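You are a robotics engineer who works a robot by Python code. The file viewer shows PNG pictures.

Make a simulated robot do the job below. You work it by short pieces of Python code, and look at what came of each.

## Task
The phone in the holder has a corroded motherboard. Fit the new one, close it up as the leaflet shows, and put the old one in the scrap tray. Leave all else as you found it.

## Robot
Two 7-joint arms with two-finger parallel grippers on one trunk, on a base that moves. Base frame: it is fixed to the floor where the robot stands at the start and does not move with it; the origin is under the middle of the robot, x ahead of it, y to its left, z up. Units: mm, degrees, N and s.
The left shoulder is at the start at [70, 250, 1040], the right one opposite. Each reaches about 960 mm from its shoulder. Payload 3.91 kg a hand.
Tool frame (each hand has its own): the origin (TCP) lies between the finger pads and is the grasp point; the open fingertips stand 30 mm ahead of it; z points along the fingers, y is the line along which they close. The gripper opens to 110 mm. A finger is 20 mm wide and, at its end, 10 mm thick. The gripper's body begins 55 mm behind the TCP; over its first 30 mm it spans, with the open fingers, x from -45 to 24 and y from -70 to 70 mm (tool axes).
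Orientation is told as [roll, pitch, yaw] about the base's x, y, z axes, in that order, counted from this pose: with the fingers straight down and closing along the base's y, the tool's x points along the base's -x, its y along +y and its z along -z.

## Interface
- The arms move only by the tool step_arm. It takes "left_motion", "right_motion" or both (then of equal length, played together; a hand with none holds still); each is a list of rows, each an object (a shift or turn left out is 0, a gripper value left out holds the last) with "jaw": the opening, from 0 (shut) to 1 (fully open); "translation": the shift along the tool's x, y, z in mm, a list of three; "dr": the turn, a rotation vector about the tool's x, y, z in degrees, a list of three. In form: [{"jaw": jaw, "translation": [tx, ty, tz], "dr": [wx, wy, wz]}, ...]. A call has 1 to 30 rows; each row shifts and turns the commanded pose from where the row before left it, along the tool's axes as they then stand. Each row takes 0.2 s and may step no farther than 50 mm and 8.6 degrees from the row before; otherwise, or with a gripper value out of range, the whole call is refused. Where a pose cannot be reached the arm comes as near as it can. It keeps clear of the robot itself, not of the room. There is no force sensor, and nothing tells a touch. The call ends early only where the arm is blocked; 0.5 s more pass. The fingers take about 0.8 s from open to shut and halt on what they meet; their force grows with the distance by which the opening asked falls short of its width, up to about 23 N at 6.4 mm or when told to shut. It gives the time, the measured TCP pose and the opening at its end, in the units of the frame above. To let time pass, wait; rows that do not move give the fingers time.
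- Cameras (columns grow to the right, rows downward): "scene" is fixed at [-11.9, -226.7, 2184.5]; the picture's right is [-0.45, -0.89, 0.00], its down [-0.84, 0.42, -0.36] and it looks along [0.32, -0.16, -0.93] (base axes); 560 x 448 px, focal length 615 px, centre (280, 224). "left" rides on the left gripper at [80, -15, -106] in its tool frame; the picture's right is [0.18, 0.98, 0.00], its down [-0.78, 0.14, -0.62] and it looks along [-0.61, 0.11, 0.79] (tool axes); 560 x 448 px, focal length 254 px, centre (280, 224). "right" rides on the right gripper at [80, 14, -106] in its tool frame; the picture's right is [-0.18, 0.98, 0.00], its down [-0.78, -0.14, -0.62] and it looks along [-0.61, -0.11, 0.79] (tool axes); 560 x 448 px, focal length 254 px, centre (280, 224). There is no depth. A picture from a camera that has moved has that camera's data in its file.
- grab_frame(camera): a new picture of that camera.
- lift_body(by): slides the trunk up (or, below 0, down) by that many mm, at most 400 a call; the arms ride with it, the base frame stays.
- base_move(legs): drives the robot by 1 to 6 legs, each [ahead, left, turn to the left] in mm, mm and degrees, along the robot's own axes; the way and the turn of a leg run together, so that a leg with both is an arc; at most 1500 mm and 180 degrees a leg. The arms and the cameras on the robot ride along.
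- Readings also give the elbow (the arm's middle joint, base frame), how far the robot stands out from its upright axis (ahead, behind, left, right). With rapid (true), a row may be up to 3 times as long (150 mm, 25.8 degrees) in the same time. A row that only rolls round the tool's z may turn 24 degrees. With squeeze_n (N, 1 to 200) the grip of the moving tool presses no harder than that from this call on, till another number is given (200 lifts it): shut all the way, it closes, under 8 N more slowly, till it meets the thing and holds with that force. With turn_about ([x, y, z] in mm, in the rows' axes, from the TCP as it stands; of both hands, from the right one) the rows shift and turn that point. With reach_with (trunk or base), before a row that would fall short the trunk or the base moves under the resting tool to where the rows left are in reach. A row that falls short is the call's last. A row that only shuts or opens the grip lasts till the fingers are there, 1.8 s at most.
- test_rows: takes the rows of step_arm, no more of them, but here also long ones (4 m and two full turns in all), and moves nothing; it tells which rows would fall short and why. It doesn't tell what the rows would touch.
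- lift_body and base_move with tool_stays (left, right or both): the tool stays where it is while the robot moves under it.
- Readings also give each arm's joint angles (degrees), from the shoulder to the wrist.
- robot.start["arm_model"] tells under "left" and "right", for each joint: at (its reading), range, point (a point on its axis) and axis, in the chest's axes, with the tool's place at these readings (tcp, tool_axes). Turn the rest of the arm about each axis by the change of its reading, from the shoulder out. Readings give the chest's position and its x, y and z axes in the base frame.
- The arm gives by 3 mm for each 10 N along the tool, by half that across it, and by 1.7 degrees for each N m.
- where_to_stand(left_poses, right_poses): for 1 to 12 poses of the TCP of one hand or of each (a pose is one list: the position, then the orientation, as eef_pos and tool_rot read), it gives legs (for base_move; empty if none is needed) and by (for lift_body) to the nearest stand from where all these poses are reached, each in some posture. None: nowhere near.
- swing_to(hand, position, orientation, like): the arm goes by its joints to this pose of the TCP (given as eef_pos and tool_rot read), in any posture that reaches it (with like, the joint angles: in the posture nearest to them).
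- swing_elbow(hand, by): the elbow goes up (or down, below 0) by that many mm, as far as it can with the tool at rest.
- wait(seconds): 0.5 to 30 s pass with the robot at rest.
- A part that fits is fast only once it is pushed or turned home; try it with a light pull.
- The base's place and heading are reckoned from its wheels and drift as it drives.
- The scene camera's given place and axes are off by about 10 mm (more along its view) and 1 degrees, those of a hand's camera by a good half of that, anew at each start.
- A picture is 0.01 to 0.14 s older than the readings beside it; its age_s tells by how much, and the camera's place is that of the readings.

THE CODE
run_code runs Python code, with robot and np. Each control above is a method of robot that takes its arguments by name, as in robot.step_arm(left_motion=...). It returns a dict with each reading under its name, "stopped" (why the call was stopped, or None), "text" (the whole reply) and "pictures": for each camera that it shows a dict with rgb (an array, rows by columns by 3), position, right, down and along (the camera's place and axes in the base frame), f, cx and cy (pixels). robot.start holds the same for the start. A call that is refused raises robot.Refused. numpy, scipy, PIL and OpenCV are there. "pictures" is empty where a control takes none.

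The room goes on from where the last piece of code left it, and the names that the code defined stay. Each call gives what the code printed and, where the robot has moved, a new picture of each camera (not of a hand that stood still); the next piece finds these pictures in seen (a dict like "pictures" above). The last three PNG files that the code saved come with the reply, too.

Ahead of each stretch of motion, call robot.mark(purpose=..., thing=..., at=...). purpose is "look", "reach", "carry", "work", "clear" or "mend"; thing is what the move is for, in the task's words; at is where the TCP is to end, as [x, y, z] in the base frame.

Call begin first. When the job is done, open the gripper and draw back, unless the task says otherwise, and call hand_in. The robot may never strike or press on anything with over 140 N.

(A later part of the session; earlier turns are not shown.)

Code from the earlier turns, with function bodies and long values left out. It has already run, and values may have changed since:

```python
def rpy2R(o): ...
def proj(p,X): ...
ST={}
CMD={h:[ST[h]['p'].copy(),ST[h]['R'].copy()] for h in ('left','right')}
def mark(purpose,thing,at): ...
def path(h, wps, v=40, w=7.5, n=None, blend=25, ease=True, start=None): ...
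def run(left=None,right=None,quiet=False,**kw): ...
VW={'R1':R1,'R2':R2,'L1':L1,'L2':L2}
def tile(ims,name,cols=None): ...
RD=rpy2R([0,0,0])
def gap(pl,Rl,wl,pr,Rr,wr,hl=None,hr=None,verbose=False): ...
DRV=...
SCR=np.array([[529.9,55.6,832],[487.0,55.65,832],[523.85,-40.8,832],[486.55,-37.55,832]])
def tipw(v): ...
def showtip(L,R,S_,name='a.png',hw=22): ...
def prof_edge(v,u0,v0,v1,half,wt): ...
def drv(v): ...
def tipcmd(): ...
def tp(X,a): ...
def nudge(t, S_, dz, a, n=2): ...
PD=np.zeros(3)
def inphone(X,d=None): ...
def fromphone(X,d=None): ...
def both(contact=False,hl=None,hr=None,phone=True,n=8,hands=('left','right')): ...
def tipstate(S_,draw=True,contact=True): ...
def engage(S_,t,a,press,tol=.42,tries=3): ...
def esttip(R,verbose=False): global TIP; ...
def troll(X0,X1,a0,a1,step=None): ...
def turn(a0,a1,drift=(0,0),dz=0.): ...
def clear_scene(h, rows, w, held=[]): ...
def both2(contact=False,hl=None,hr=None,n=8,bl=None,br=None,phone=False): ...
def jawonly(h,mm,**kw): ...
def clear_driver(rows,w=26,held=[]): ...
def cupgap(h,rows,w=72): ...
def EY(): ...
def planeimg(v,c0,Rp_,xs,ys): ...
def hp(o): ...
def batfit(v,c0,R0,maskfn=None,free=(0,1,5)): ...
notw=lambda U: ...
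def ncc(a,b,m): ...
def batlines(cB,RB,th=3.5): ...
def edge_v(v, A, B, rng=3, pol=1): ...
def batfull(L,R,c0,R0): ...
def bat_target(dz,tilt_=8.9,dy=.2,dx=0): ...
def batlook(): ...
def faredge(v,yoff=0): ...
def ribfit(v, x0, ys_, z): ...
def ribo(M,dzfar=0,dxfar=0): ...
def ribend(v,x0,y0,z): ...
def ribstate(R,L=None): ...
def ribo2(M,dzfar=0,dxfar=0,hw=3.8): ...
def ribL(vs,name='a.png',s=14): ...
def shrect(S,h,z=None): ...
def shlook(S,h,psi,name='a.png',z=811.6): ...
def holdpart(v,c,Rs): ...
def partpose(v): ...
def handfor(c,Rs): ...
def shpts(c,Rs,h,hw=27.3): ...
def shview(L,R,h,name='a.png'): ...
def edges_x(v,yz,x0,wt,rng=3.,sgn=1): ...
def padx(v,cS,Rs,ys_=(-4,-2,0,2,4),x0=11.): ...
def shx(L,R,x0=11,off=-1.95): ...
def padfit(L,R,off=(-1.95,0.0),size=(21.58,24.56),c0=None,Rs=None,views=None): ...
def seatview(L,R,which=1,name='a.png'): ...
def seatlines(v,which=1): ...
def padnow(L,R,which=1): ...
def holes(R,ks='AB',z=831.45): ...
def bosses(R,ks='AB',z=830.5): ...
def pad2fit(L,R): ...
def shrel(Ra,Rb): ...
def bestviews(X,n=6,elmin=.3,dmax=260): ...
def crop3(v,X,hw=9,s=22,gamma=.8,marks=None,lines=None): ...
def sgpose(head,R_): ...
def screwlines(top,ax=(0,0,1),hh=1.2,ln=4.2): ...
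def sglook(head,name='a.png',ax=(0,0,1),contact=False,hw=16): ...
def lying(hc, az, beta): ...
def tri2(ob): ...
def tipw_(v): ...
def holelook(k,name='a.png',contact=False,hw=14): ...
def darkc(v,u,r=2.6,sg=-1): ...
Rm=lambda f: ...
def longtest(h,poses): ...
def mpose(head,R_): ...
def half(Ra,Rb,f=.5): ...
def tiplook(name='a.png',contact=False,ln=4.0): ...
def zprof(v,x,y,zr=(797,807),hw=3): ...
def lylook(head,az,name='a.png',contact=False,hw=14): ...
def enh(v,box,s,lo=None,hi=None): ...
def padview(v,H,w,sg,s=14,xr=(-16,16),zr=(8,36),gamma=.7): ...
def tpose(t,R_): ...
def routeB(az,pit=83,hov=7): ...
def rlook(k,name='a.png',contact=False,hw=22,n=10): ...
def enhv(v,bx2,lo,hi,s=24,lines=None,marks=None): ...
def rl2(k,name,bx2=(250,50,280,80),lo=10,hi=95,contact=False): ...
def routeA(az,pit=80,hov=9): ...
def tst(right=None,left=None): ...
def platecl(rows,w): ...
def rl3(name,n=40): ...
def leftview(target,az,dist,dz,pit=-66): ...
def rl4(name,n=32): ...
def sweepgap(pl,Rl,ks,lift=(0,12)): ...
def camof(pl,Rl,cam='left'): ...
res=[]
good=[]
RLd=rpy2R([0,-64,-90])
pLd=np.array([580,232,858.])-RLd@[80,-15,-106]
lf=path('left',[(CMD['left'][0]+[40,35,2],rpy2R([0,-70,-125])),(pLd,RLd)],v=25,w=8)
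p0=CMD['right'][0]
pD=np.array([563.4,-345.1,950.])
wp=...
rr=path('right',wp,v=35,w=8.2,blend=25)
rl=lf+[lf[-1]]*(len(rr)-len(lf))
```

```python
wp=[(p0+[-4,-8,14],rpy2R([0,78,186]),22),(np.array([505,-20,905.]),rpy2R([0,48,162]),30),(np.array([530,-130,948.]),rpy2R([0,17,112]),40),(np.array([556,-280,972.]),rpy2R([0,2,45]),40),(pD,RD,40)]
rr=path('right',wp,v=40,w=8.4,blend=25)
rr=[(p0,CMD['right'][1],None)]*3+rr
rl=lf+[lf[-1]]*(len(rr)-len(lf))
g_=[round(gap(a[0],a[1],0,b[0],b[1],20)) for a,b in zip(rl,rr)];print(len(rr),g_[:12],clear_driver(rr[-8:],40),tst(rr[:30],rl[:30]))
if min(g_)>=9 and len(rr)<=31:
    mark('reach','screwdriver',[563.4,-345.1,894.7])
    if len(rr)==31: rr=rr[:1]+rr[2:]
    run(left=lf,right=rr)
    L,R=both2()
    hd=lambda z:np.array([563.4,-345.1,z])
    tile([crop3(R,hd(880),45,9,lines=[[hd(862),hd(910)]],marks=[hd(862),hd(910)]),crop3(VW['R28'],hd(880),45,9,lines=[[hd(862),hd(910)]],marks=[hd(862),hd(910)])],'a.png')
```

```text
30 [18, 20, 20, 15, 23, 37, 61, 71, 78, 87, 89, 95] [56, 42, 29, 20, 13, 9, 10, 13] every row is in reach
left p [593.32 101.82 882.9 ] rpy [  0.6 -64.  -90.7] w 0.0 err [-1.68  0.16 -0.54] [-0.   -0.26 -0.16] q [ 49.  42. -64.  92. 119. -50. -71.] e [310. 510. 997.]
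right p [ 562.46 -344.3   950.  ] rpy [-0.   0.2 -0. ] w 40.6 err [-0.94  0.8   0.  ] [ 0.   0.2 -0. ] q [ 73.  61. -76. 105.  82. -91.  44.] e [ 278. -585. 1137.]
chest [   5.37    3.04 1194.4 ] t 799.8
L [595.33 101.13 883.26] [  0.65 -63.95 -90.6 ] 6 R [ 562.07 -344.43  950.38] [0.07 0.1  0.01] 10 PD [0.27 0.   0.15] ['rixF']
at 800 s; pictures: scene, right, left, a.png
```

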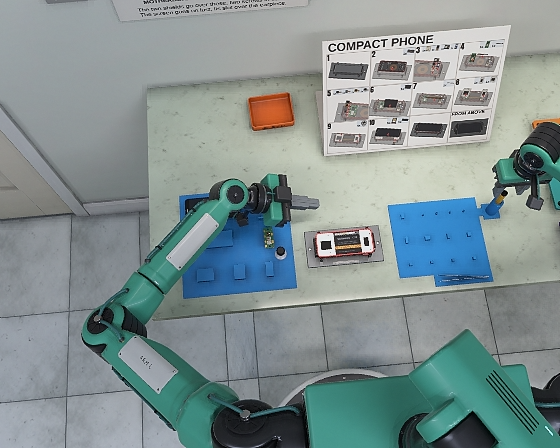

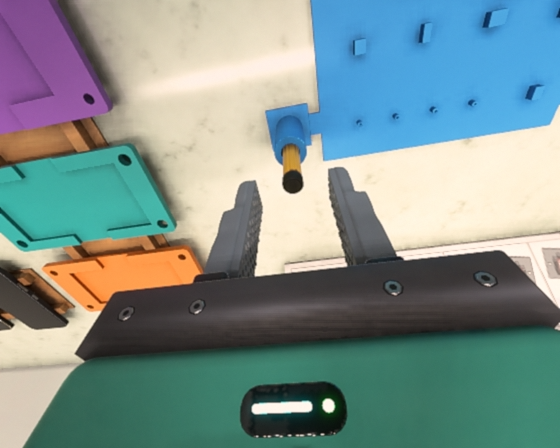

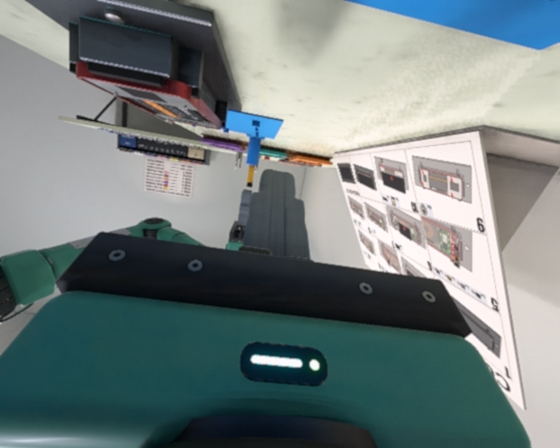

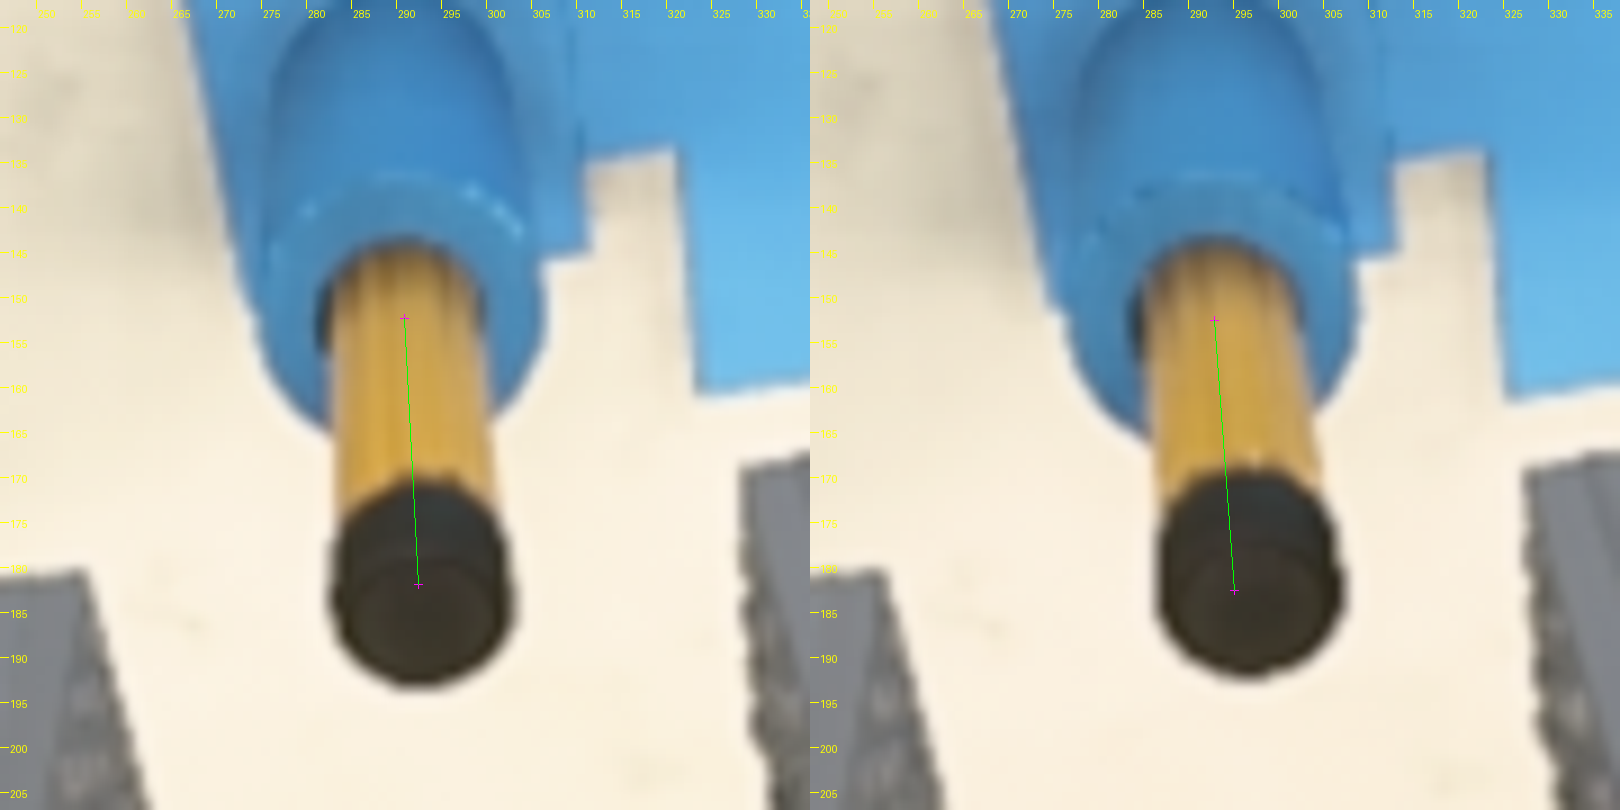

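```python
lag=R['H'][0]-CMD['right'][0];print(lag)
Rg=rpy2R([0,0.8,0]);pg=np.array([564.8,-344.9,894.7])-lag*[.7,.7,0]
run(right=path('right',[(pg+[0,0,25],Rg,30),(pg,Rg,24)],v=16))
L,R=both2();print(R['H'][0]-CMD['right'][0])
H=R['H'];H29=VW['R29']['H']
ln=lambda H:[[H[0]+H[1]@[0,0,z] for z in (-15,33)]]
tile([crop3(R,H[0]+[0,0,-5],55,7.5,lines=ln(H),marks=[hd(862)]),crop3(VW['R29'],H29[0]+[0,0,-5],55,7.5,lines=ln(H29),marks=[hd(862)])],'a.png')
```

```text
[-1.33  0.67  0.38]
right p [ 564.92 -344.85  894.1 ] rpy [0.1 0.8 0. ] w 23.4 err [-0.81  0.52 -0.6 ] [ 0.1  0.  -0. ] q [ 68.  59. -78. 103.  78. -86.  42.] e [ 281. -579. 1118.]
chest [   5.46    3.07 1194.4 ] t 801.2
L [595.39 101.45 882.98] [  0.64 -63.95 -90.57] 6 R [ 565.14 -344.87  895.09] [0.13 0.76 0.01] 3 PD [0.26 0.   0.15] ['rixF']
[-0.6   0.5   0.39]
at 801 s; pictures: scene, right, a.png
```

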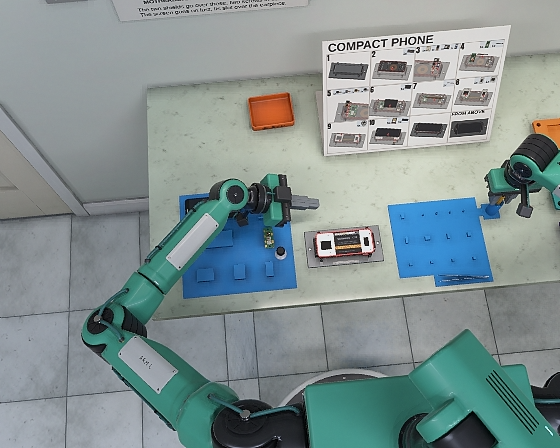

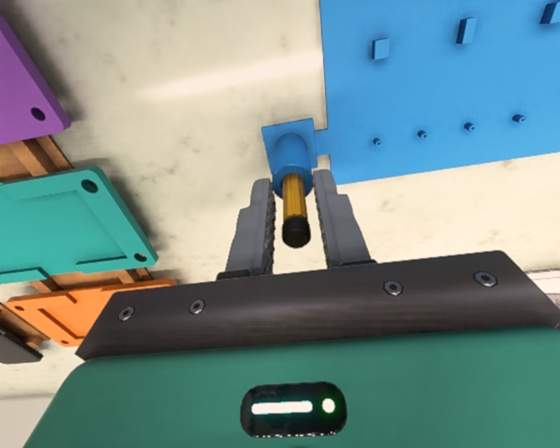

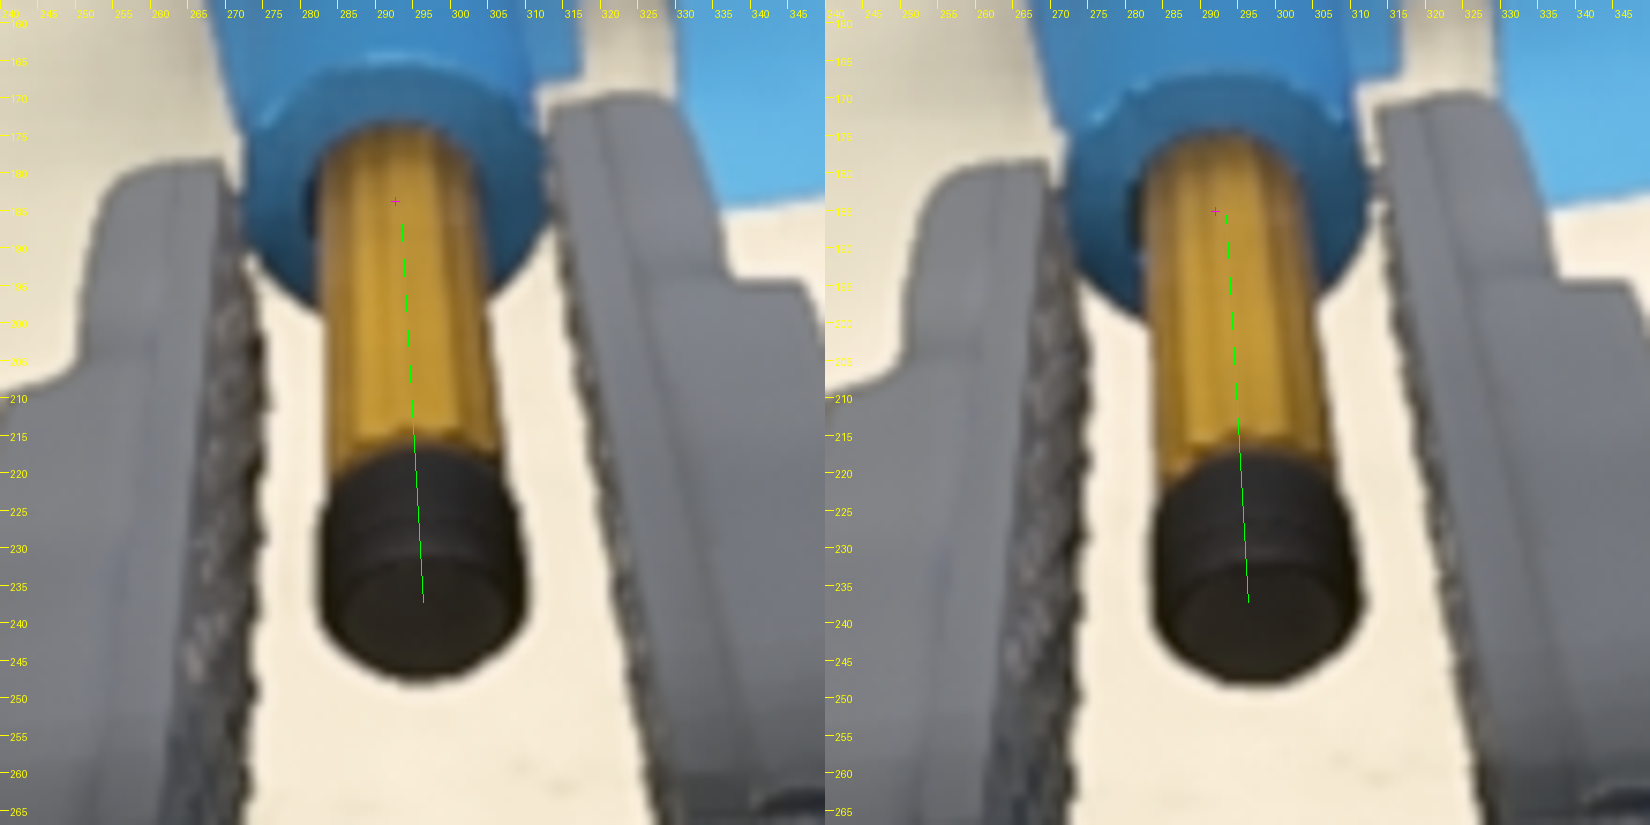

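```python
jawonly('right',0)
TIP=np.array([0.3,-0.12,89.7])
p0=CMD['right'][0];up=-Rg[:,2]
SA=SCR[0].copy()
rr=path('right',[(p0+up*66,Rg)],v=18,n=5)
wp=[(np.array([560,-300,975.]),rpy2R([0,0,40])),(np.array([540,-100,962.]),rpy2R([0,0,130])),(np.r_[SA[:2],936.],rpy2R([0,0,195]))]
rr+=path('right',wp,v=40,w=8.4,blend=25,start=(rr[-1][0],Rg))
print(len(rr),rr[5][0],rr[6][0],min(round(gap(CMD['left'][0],CMD['left'][1],0,b[0],b[1],13)) for b in rr),tst(rr))
```

```text
right jaw 0 w 12.8 dt 0.6
30 [ 565.98 -340.76  962.15] [ 564.63 -331.55  965.05] 35 every row is in reach
at 802 s; pictures: scene, right
```

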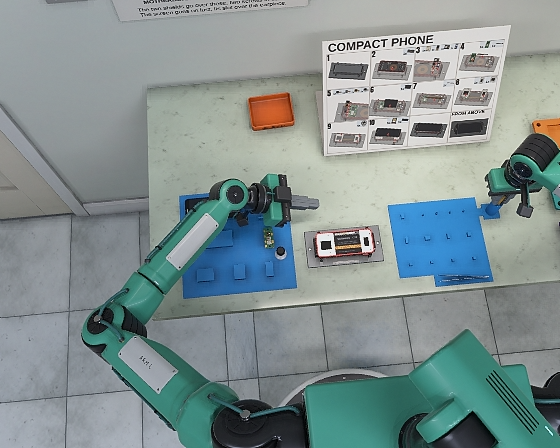

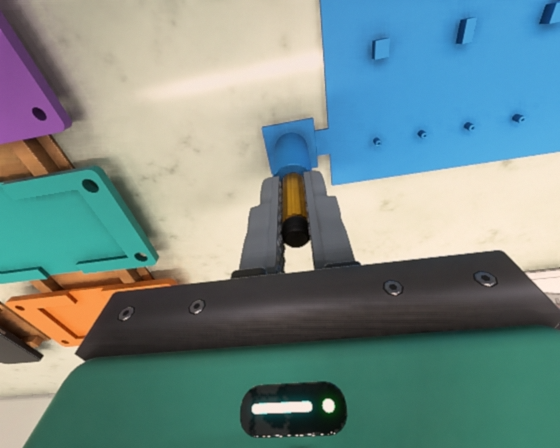

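```python
mark('carry','screwdriver',np.r_[SA[:2],929.])
run(right=rr,quiet=True)
X0=tipcmd();run(right=troll(X0,X0+[0,0,-4.5],195,243,step=16),quiet=True)
CUPH=[]
L,R=both(hl=[],hr=DRV);print(drv(R),drv(VW['R31']));esttip(R,True);print(TIP,tipw(R),tipw(R)-tipcmd(),PD,ST['right']['q'])
showtip(L,R,fromphone(np.r_[SA[:2],834.15]),'a.png')
```

```text
{'capfar': np.float64(247.77970726502735), 'capnear': np.float64(213.89534845069818), 'cone': np.float64(162.8526287147018), 'sh': np.float64(152.15278396600598), 'ushaft': np.float64(291.7665260047776)} {'capfar': np.float64(249.75991968636484), 'capnear': np.float64(216.0899665471201), 'cone': np.float64(164.0764431213045), 'sh': np.float64(153.2413500009007), 'ushaft': np.float64(291.7867063394692)}
162.8199590146969 2.0810680223978246
[ 2.08 -0.12 89.7 ] [531.52  56.55 841.92] [ 0.37 -0.8   0.12] [ 0.   -0.06  0.25] [  81.9   12.2  -90.4   95.3   81.7  -88.8 -159.4]
at 810 s; pictures: scene, right, a.png
```

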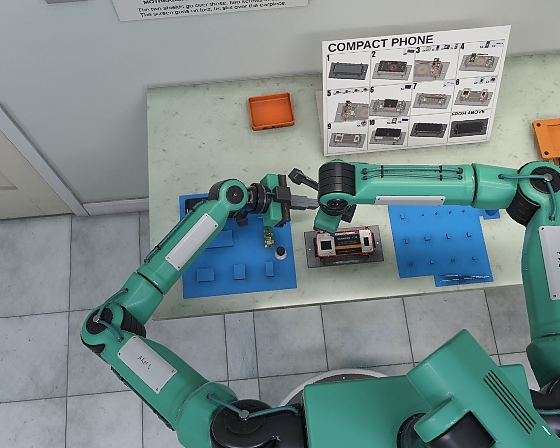

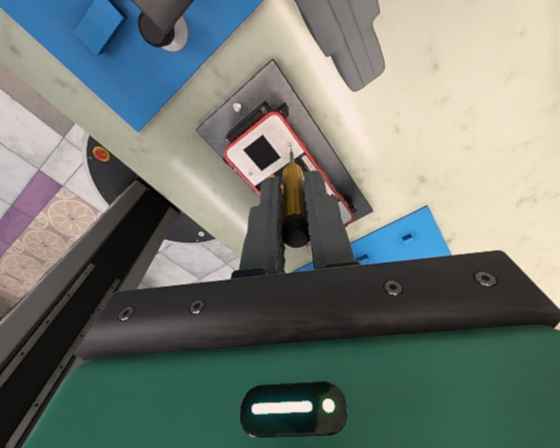

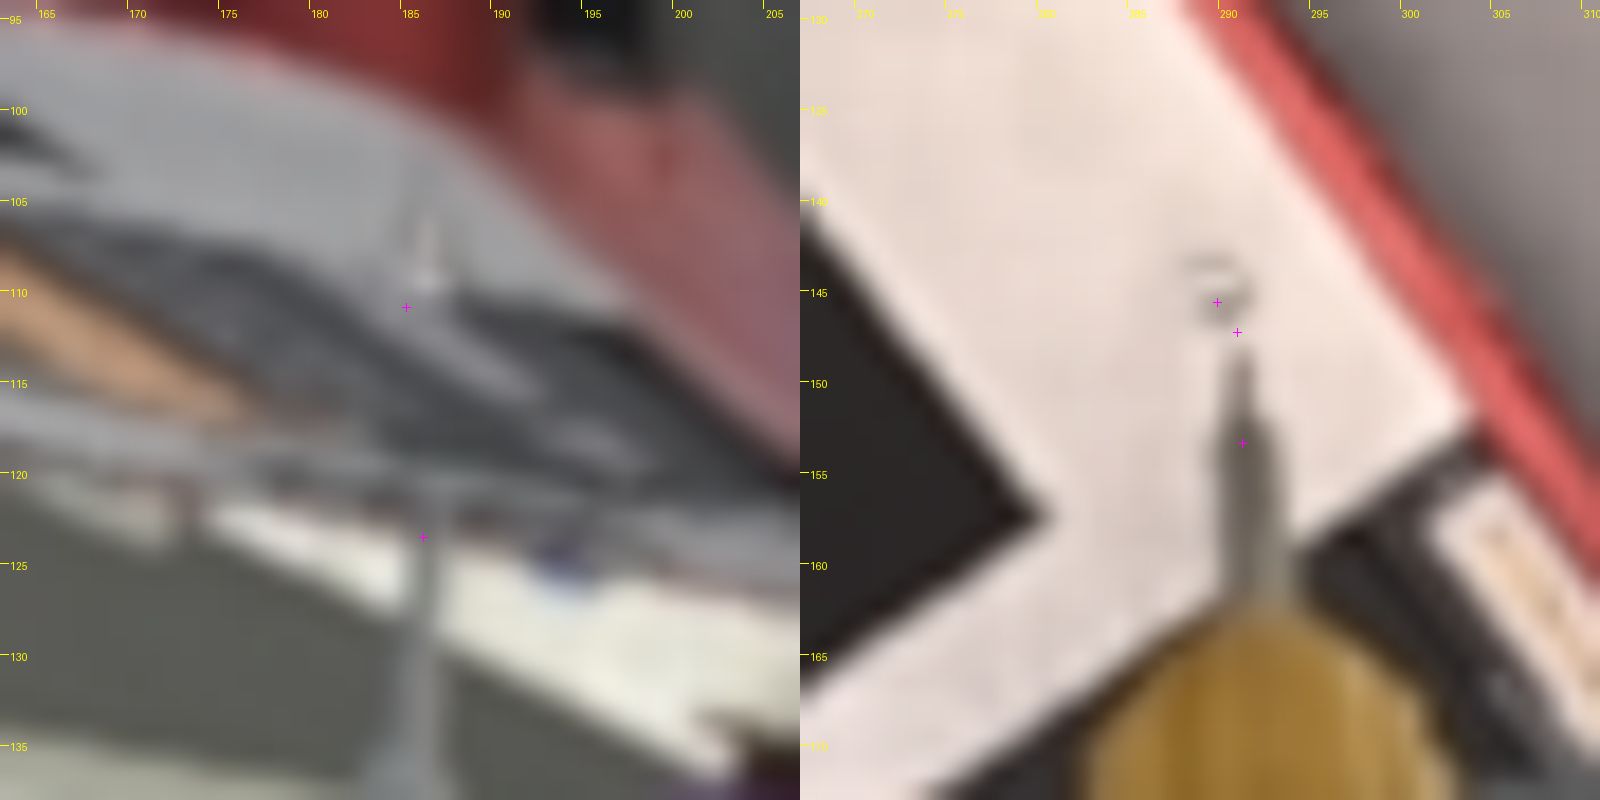

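```python
TIP=np.array([1.55,-.12,90.0])
def esttip(R,verbose=False):
    global TIP
    c0=162.82-(TIP[0]-1.55)*1.34*70/102
    cone=prof_edge(R,292.3,c0-4,c0+4.5,1.5,[1,0,-1]);x=-(cone-162.82)/1.34*102/70+1.55
    if verbose: print(cone,x)
    if abs(x-TIP[0])<1.8: TIP=np.array([x,-.12,90.0])
    return TIP
S_=np.r_[SCR[0][:2],832.6];t=inphone(tipw(R));print(t-S_)
mark('work','screw A',np.r_[SCR[0][:2],921.])
nudge(t,S_,2.6,243,n=3)
L,R,t=tipstate(S_,contact=False)
```

```text
[1.35 0.47 9.02]
tip [530.2   55.86 835.72] off [0.12 0.29 3.12] trk [ 0.42 -0.6   0.64] TIP [ 1.63 -0.12] phone [-0.02 -0.08  0.25] q7 -159.3
at 811 s; pictures: scene, right, a.png
```

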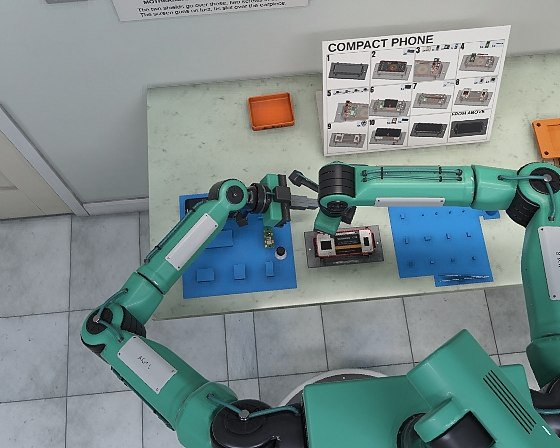

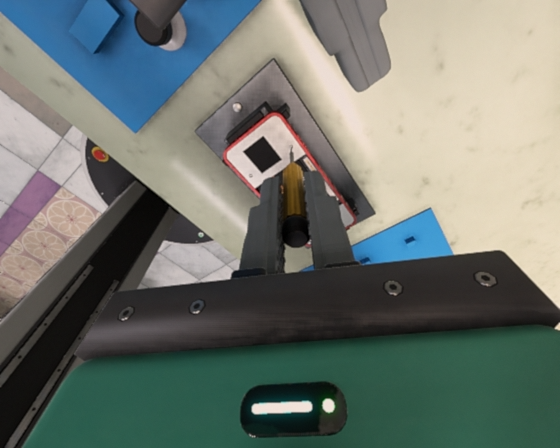

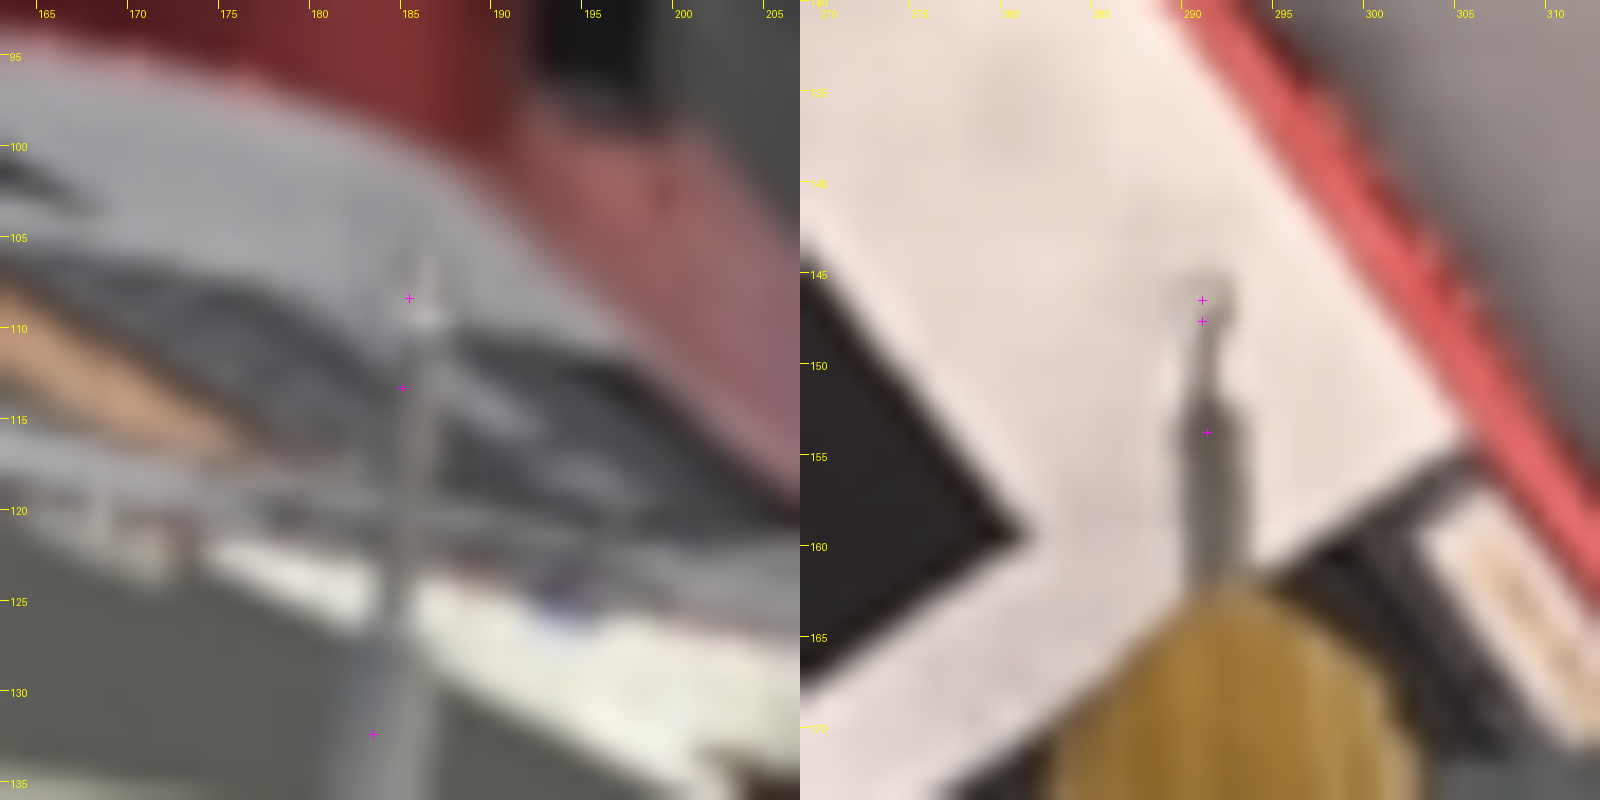

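```python
L,R,t=engage(S_,t,243,1.8,tries=1);showtip(L,R,fromphone(S_),'b.png')
```

```text
tip [530.3   56.09 834.38] off [0.22 0.52 1.78] trk [0.7  0.05 4.21] TIP [ 1.52 -0.12] phone [-0.02 -0.04  0.25] q7 -159.4
at 812 s; pictures: scene, b.png
```

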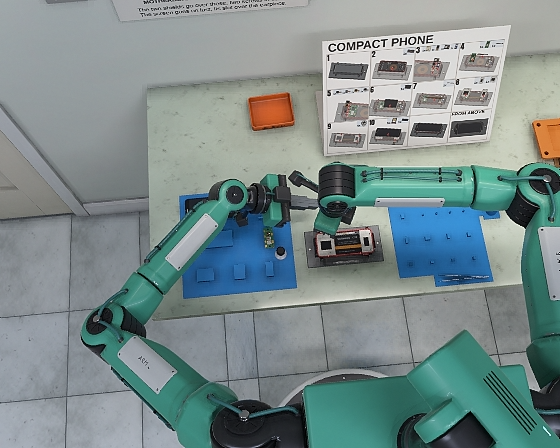

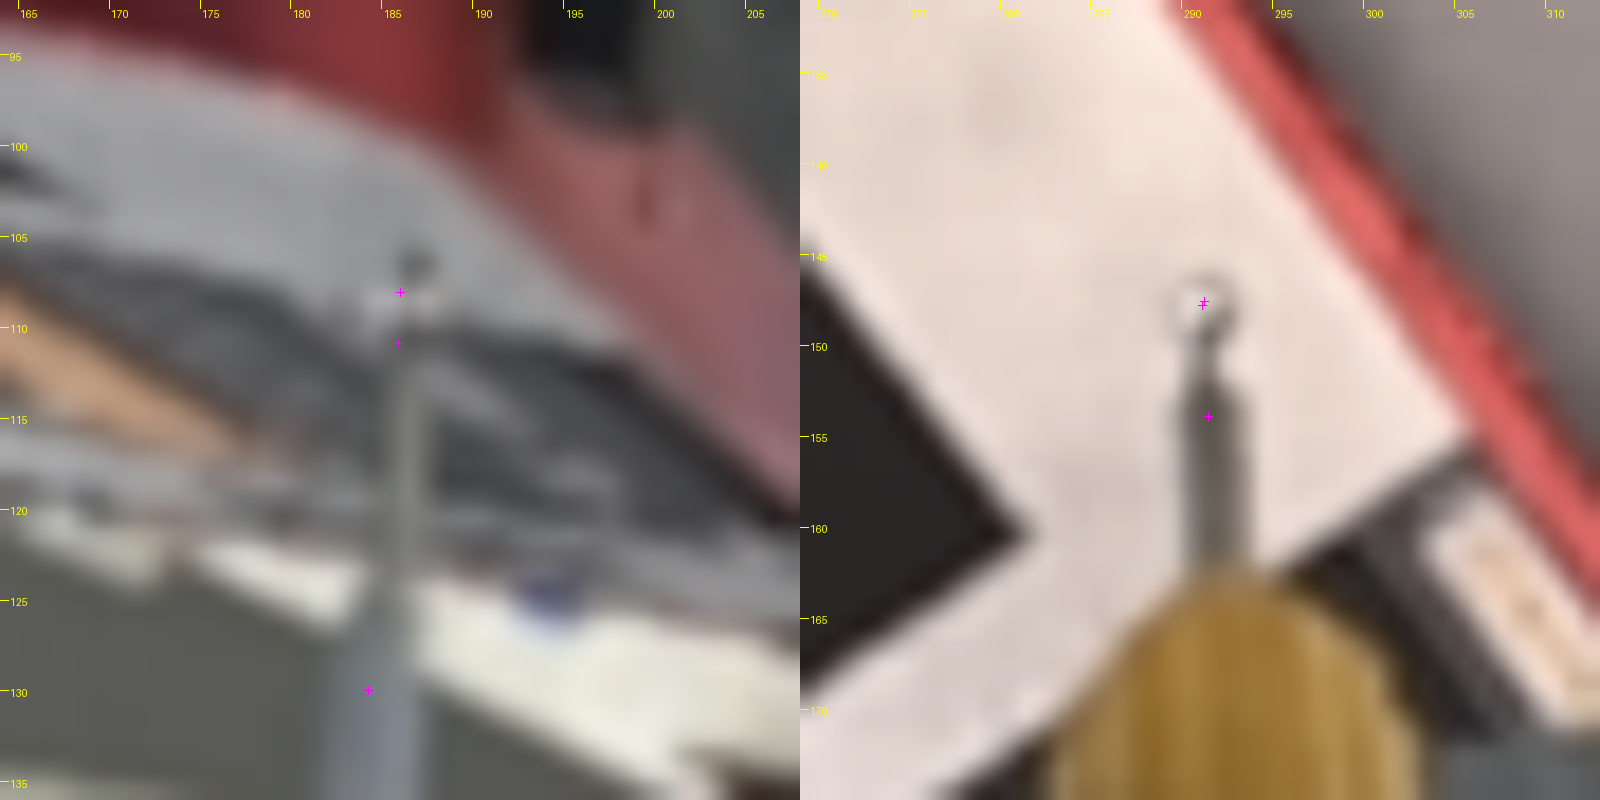

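```python
S_[2]=833.4
X0=tipcmd();X1=X0+[-.25,-.55,1.6]
run(right=[tp(X0+[0,0,1.6],243)]+troll(X0+[0,0,1.6],X1,243,197,step=23)+troll(X1,X1,197,151,step=23),quiet=True)
L,R,t=tipstate(S_)
```

```text
tip [530.56  54.94 833.53] off [ 0.48 -0.63  0.13] trk [ 1.25 -0.38  1.77] TIP [ 1.72 -0.12] phone [0.1  0.08 0.09] q7 -68.2
at 813 s; pictures: scene, right, a.png
```

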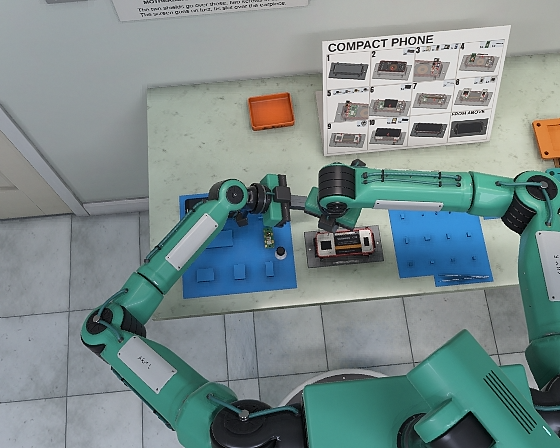

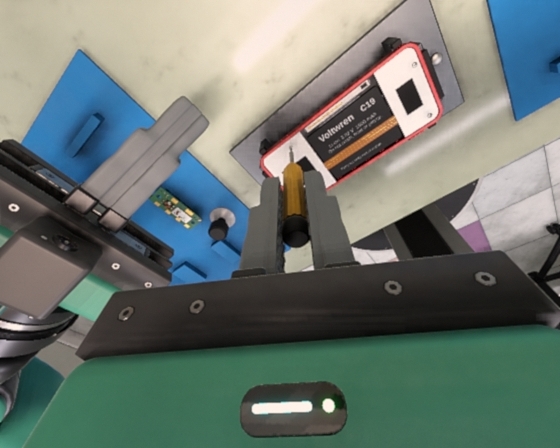

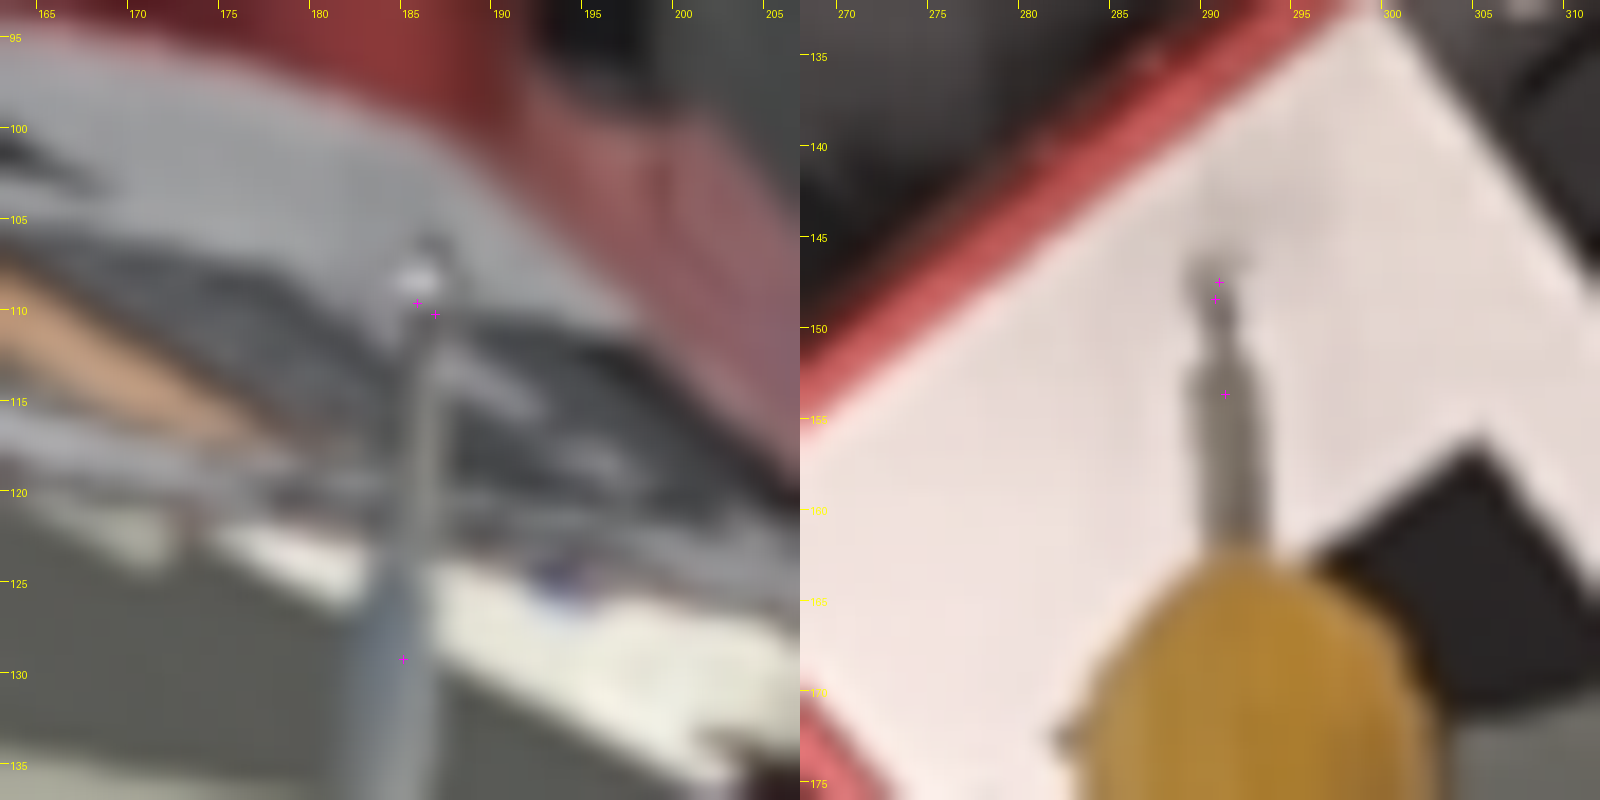

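```python
TX0=0.95
def esttip(R,verbose=False):
    global TIP
    c0=162.82-(TIP[0]-TX0)*1.34*70/102
    cone=prof_edge(R,292.3,c0-4,c0+4.5,1.5,[1,0,-1]);x=-(cone-162.82)/1.34*102/70+TX0
    if verbose: print(cone,x)
    if abs(x-TIP[0])<1.8: TIP=np.array([x,-.12,90.0])
    return TIP
TIP[0]-=.6
turn(151,-78,drift=(.4,0),dz=-.8)
L,R,t=tipstate(S_)
```

```text
tip [529.94  55.7  832.9 ] off [-0.14  0.13 -0.5 ] trk [ 0.63 -0.11  1.94] TIP [ 1.23 -0.12] phone [-0.01 -0.03  0.15] q7 155.8
at 816 s; pictures: scene, right, a.png
```

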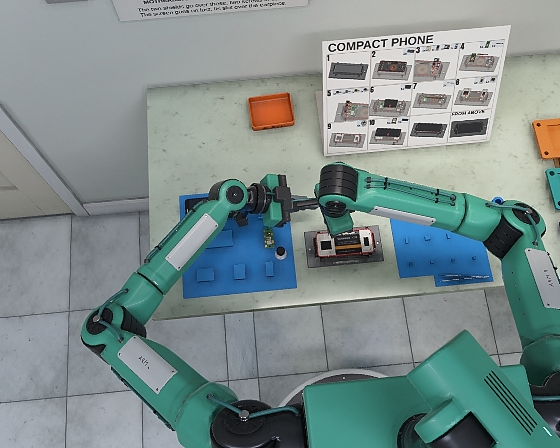

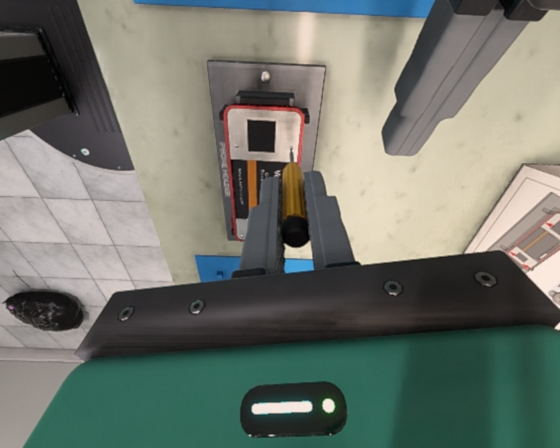

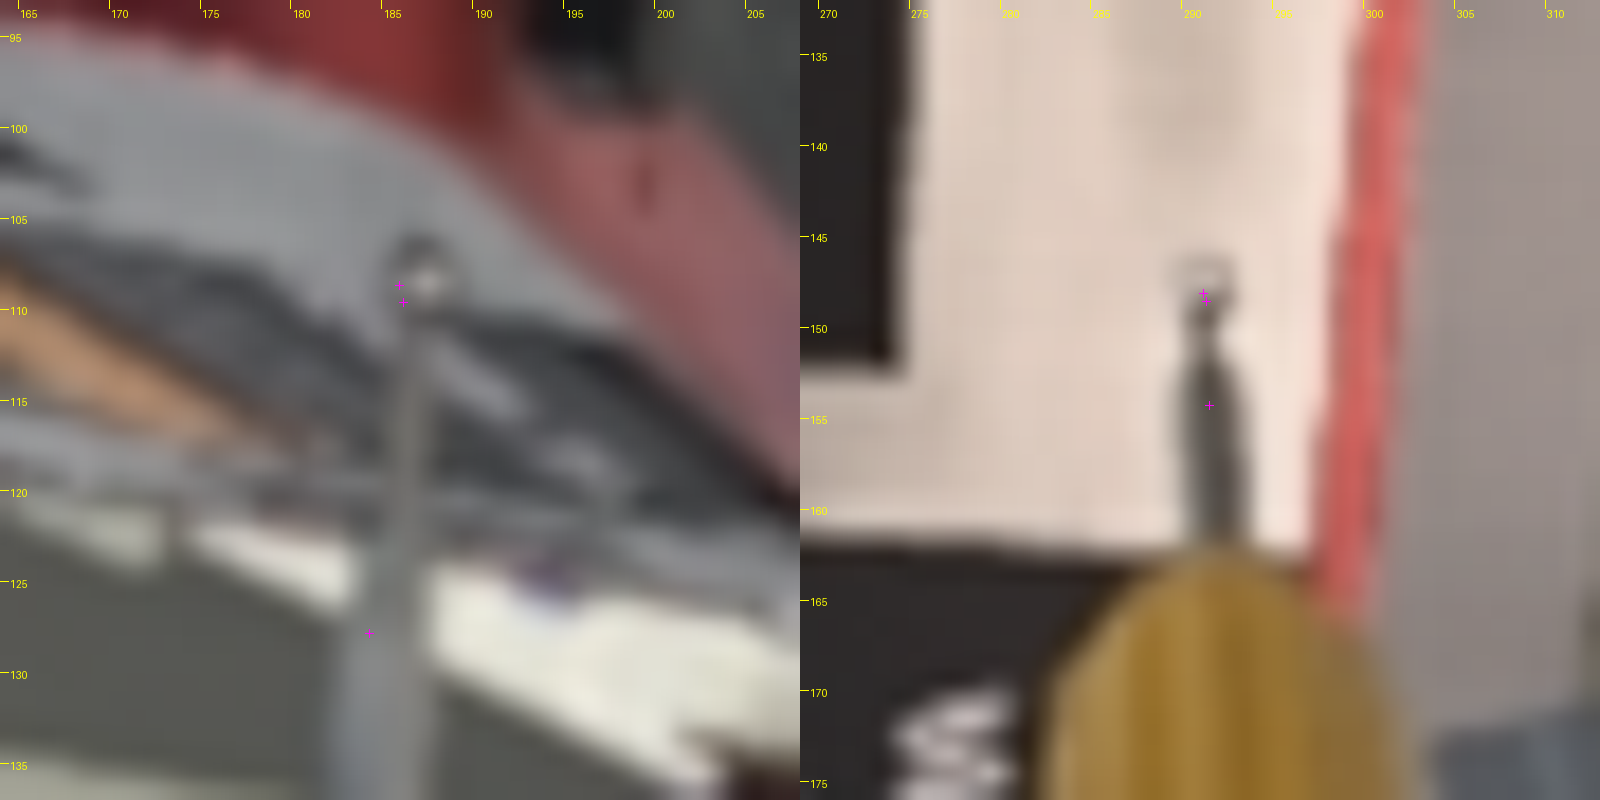

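```python
TRK={}
ZH={0:[t[2]]}
def back(k,t,cur,a0,zs,hov=2.3,key=None):
    # lift out of the recess and wind back to a hover over screw k
    S_=np.r_[SCR[k][:2],zs];X0=tipcmd();trk=TRK.get((k,a0),np.array([.4,-.5,.3]))
    Xh=fromphone(S_)+[0,0,hov]-trk
    up=np.r_[X0[:2],max(Xh[2]+.8,X0[2]+4)]
    rows=[tp((X0+up)/2,cur),tp(up,cur)]+troll(up,Xh,cur,a0)
    run(right=rows,quiet=True)
    L,R,t=tipstate(S_,contact=False);TRK[(k,a0)]=tipw(R)-tipcmd()
    return L,R,t
def setin(k,t,a0,zs,press=2.3):
    S_=np.r_[SCR[k][:2],zs];X0=tipcmd();X1=X0+(S_-[0,0,press]-t)
    rows=[tp([X1[0],X1[1],z],a0) for z in (X0[2]-.3,X0[2]-1.5,(X0[2]-1.5+X1[2])/2,X1[2])]
    return rows,X1
TRK[(0,243)]=np.array([.42,-.6,.5])
L,R,t=back(0,t,-78,243,832.9)
```

```text
tip [530.76  55.81 834.52] off [0.68 0.24 1.62] trk [ 1.26 -0.22 -0.18] TIP [ 1.15 -0.12] phone [0.16 0.02 0.22] q7 -159.1
at 819 s; pictures: scene, right, a.png
```

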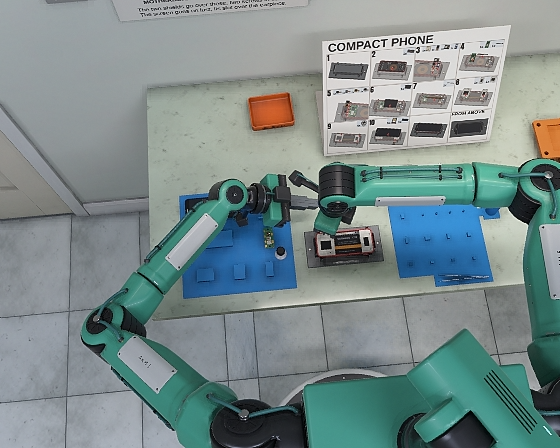

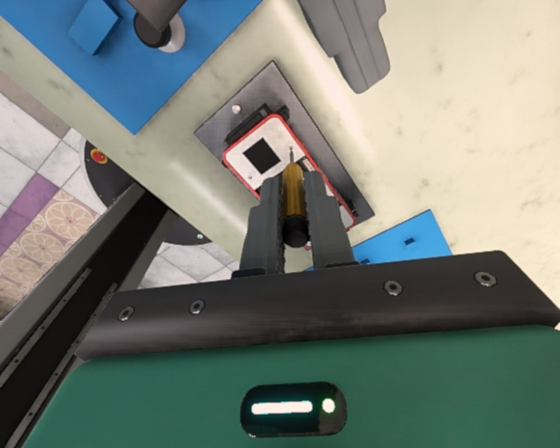

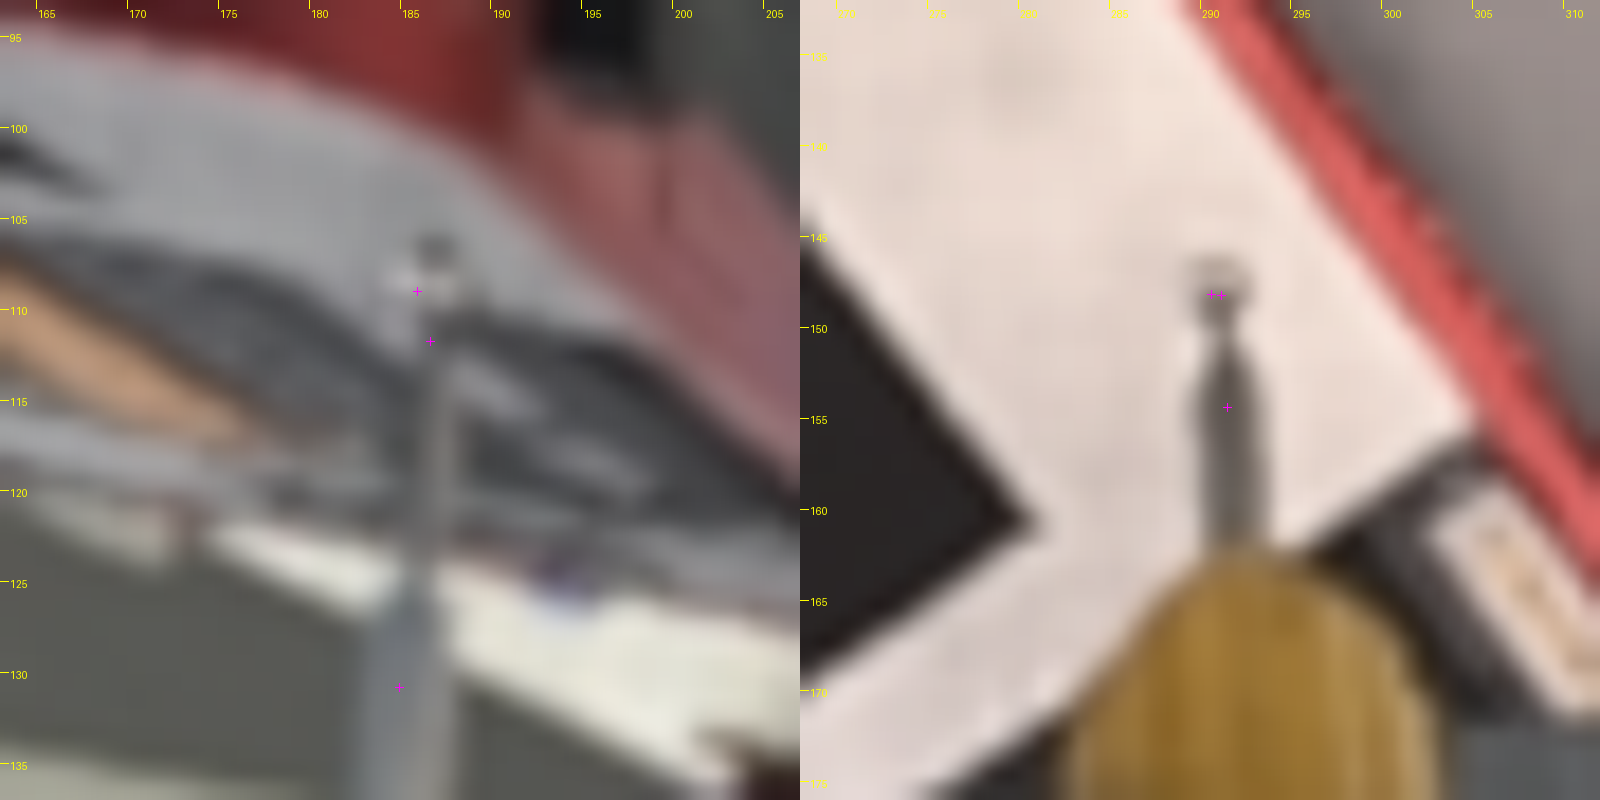

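```python
S_[2]=832.9
rows,X1=setin(0,t,243,832.9,press=2.0);run(right=rows,quiet=True)
L,R,t=tipstate(S_,draw=False)
turn(243,-78,drift=(0,0),dz=-.3)
L,R,t=tipstate(S_);ZH[0].append(t[2])
```

```text
tip [530.25  55.68 833.78] off [0.17 0.11 0.88] trk [ 1.3  -0.09  2.7 ] TIP [ 1.1  -0.12] phone [ 0.01 -0.02  0.26] q7 -159.0
tip [529.97  55.7  832.96] off [-0.11  0.13  0.06] trk [ 1.04 -0.13  2.18] TIP [ 1.14 -0.12] phone [-0.04  0.01  0.14] q7 157.0
at 823 s; pictures: scene, right, a.png
```

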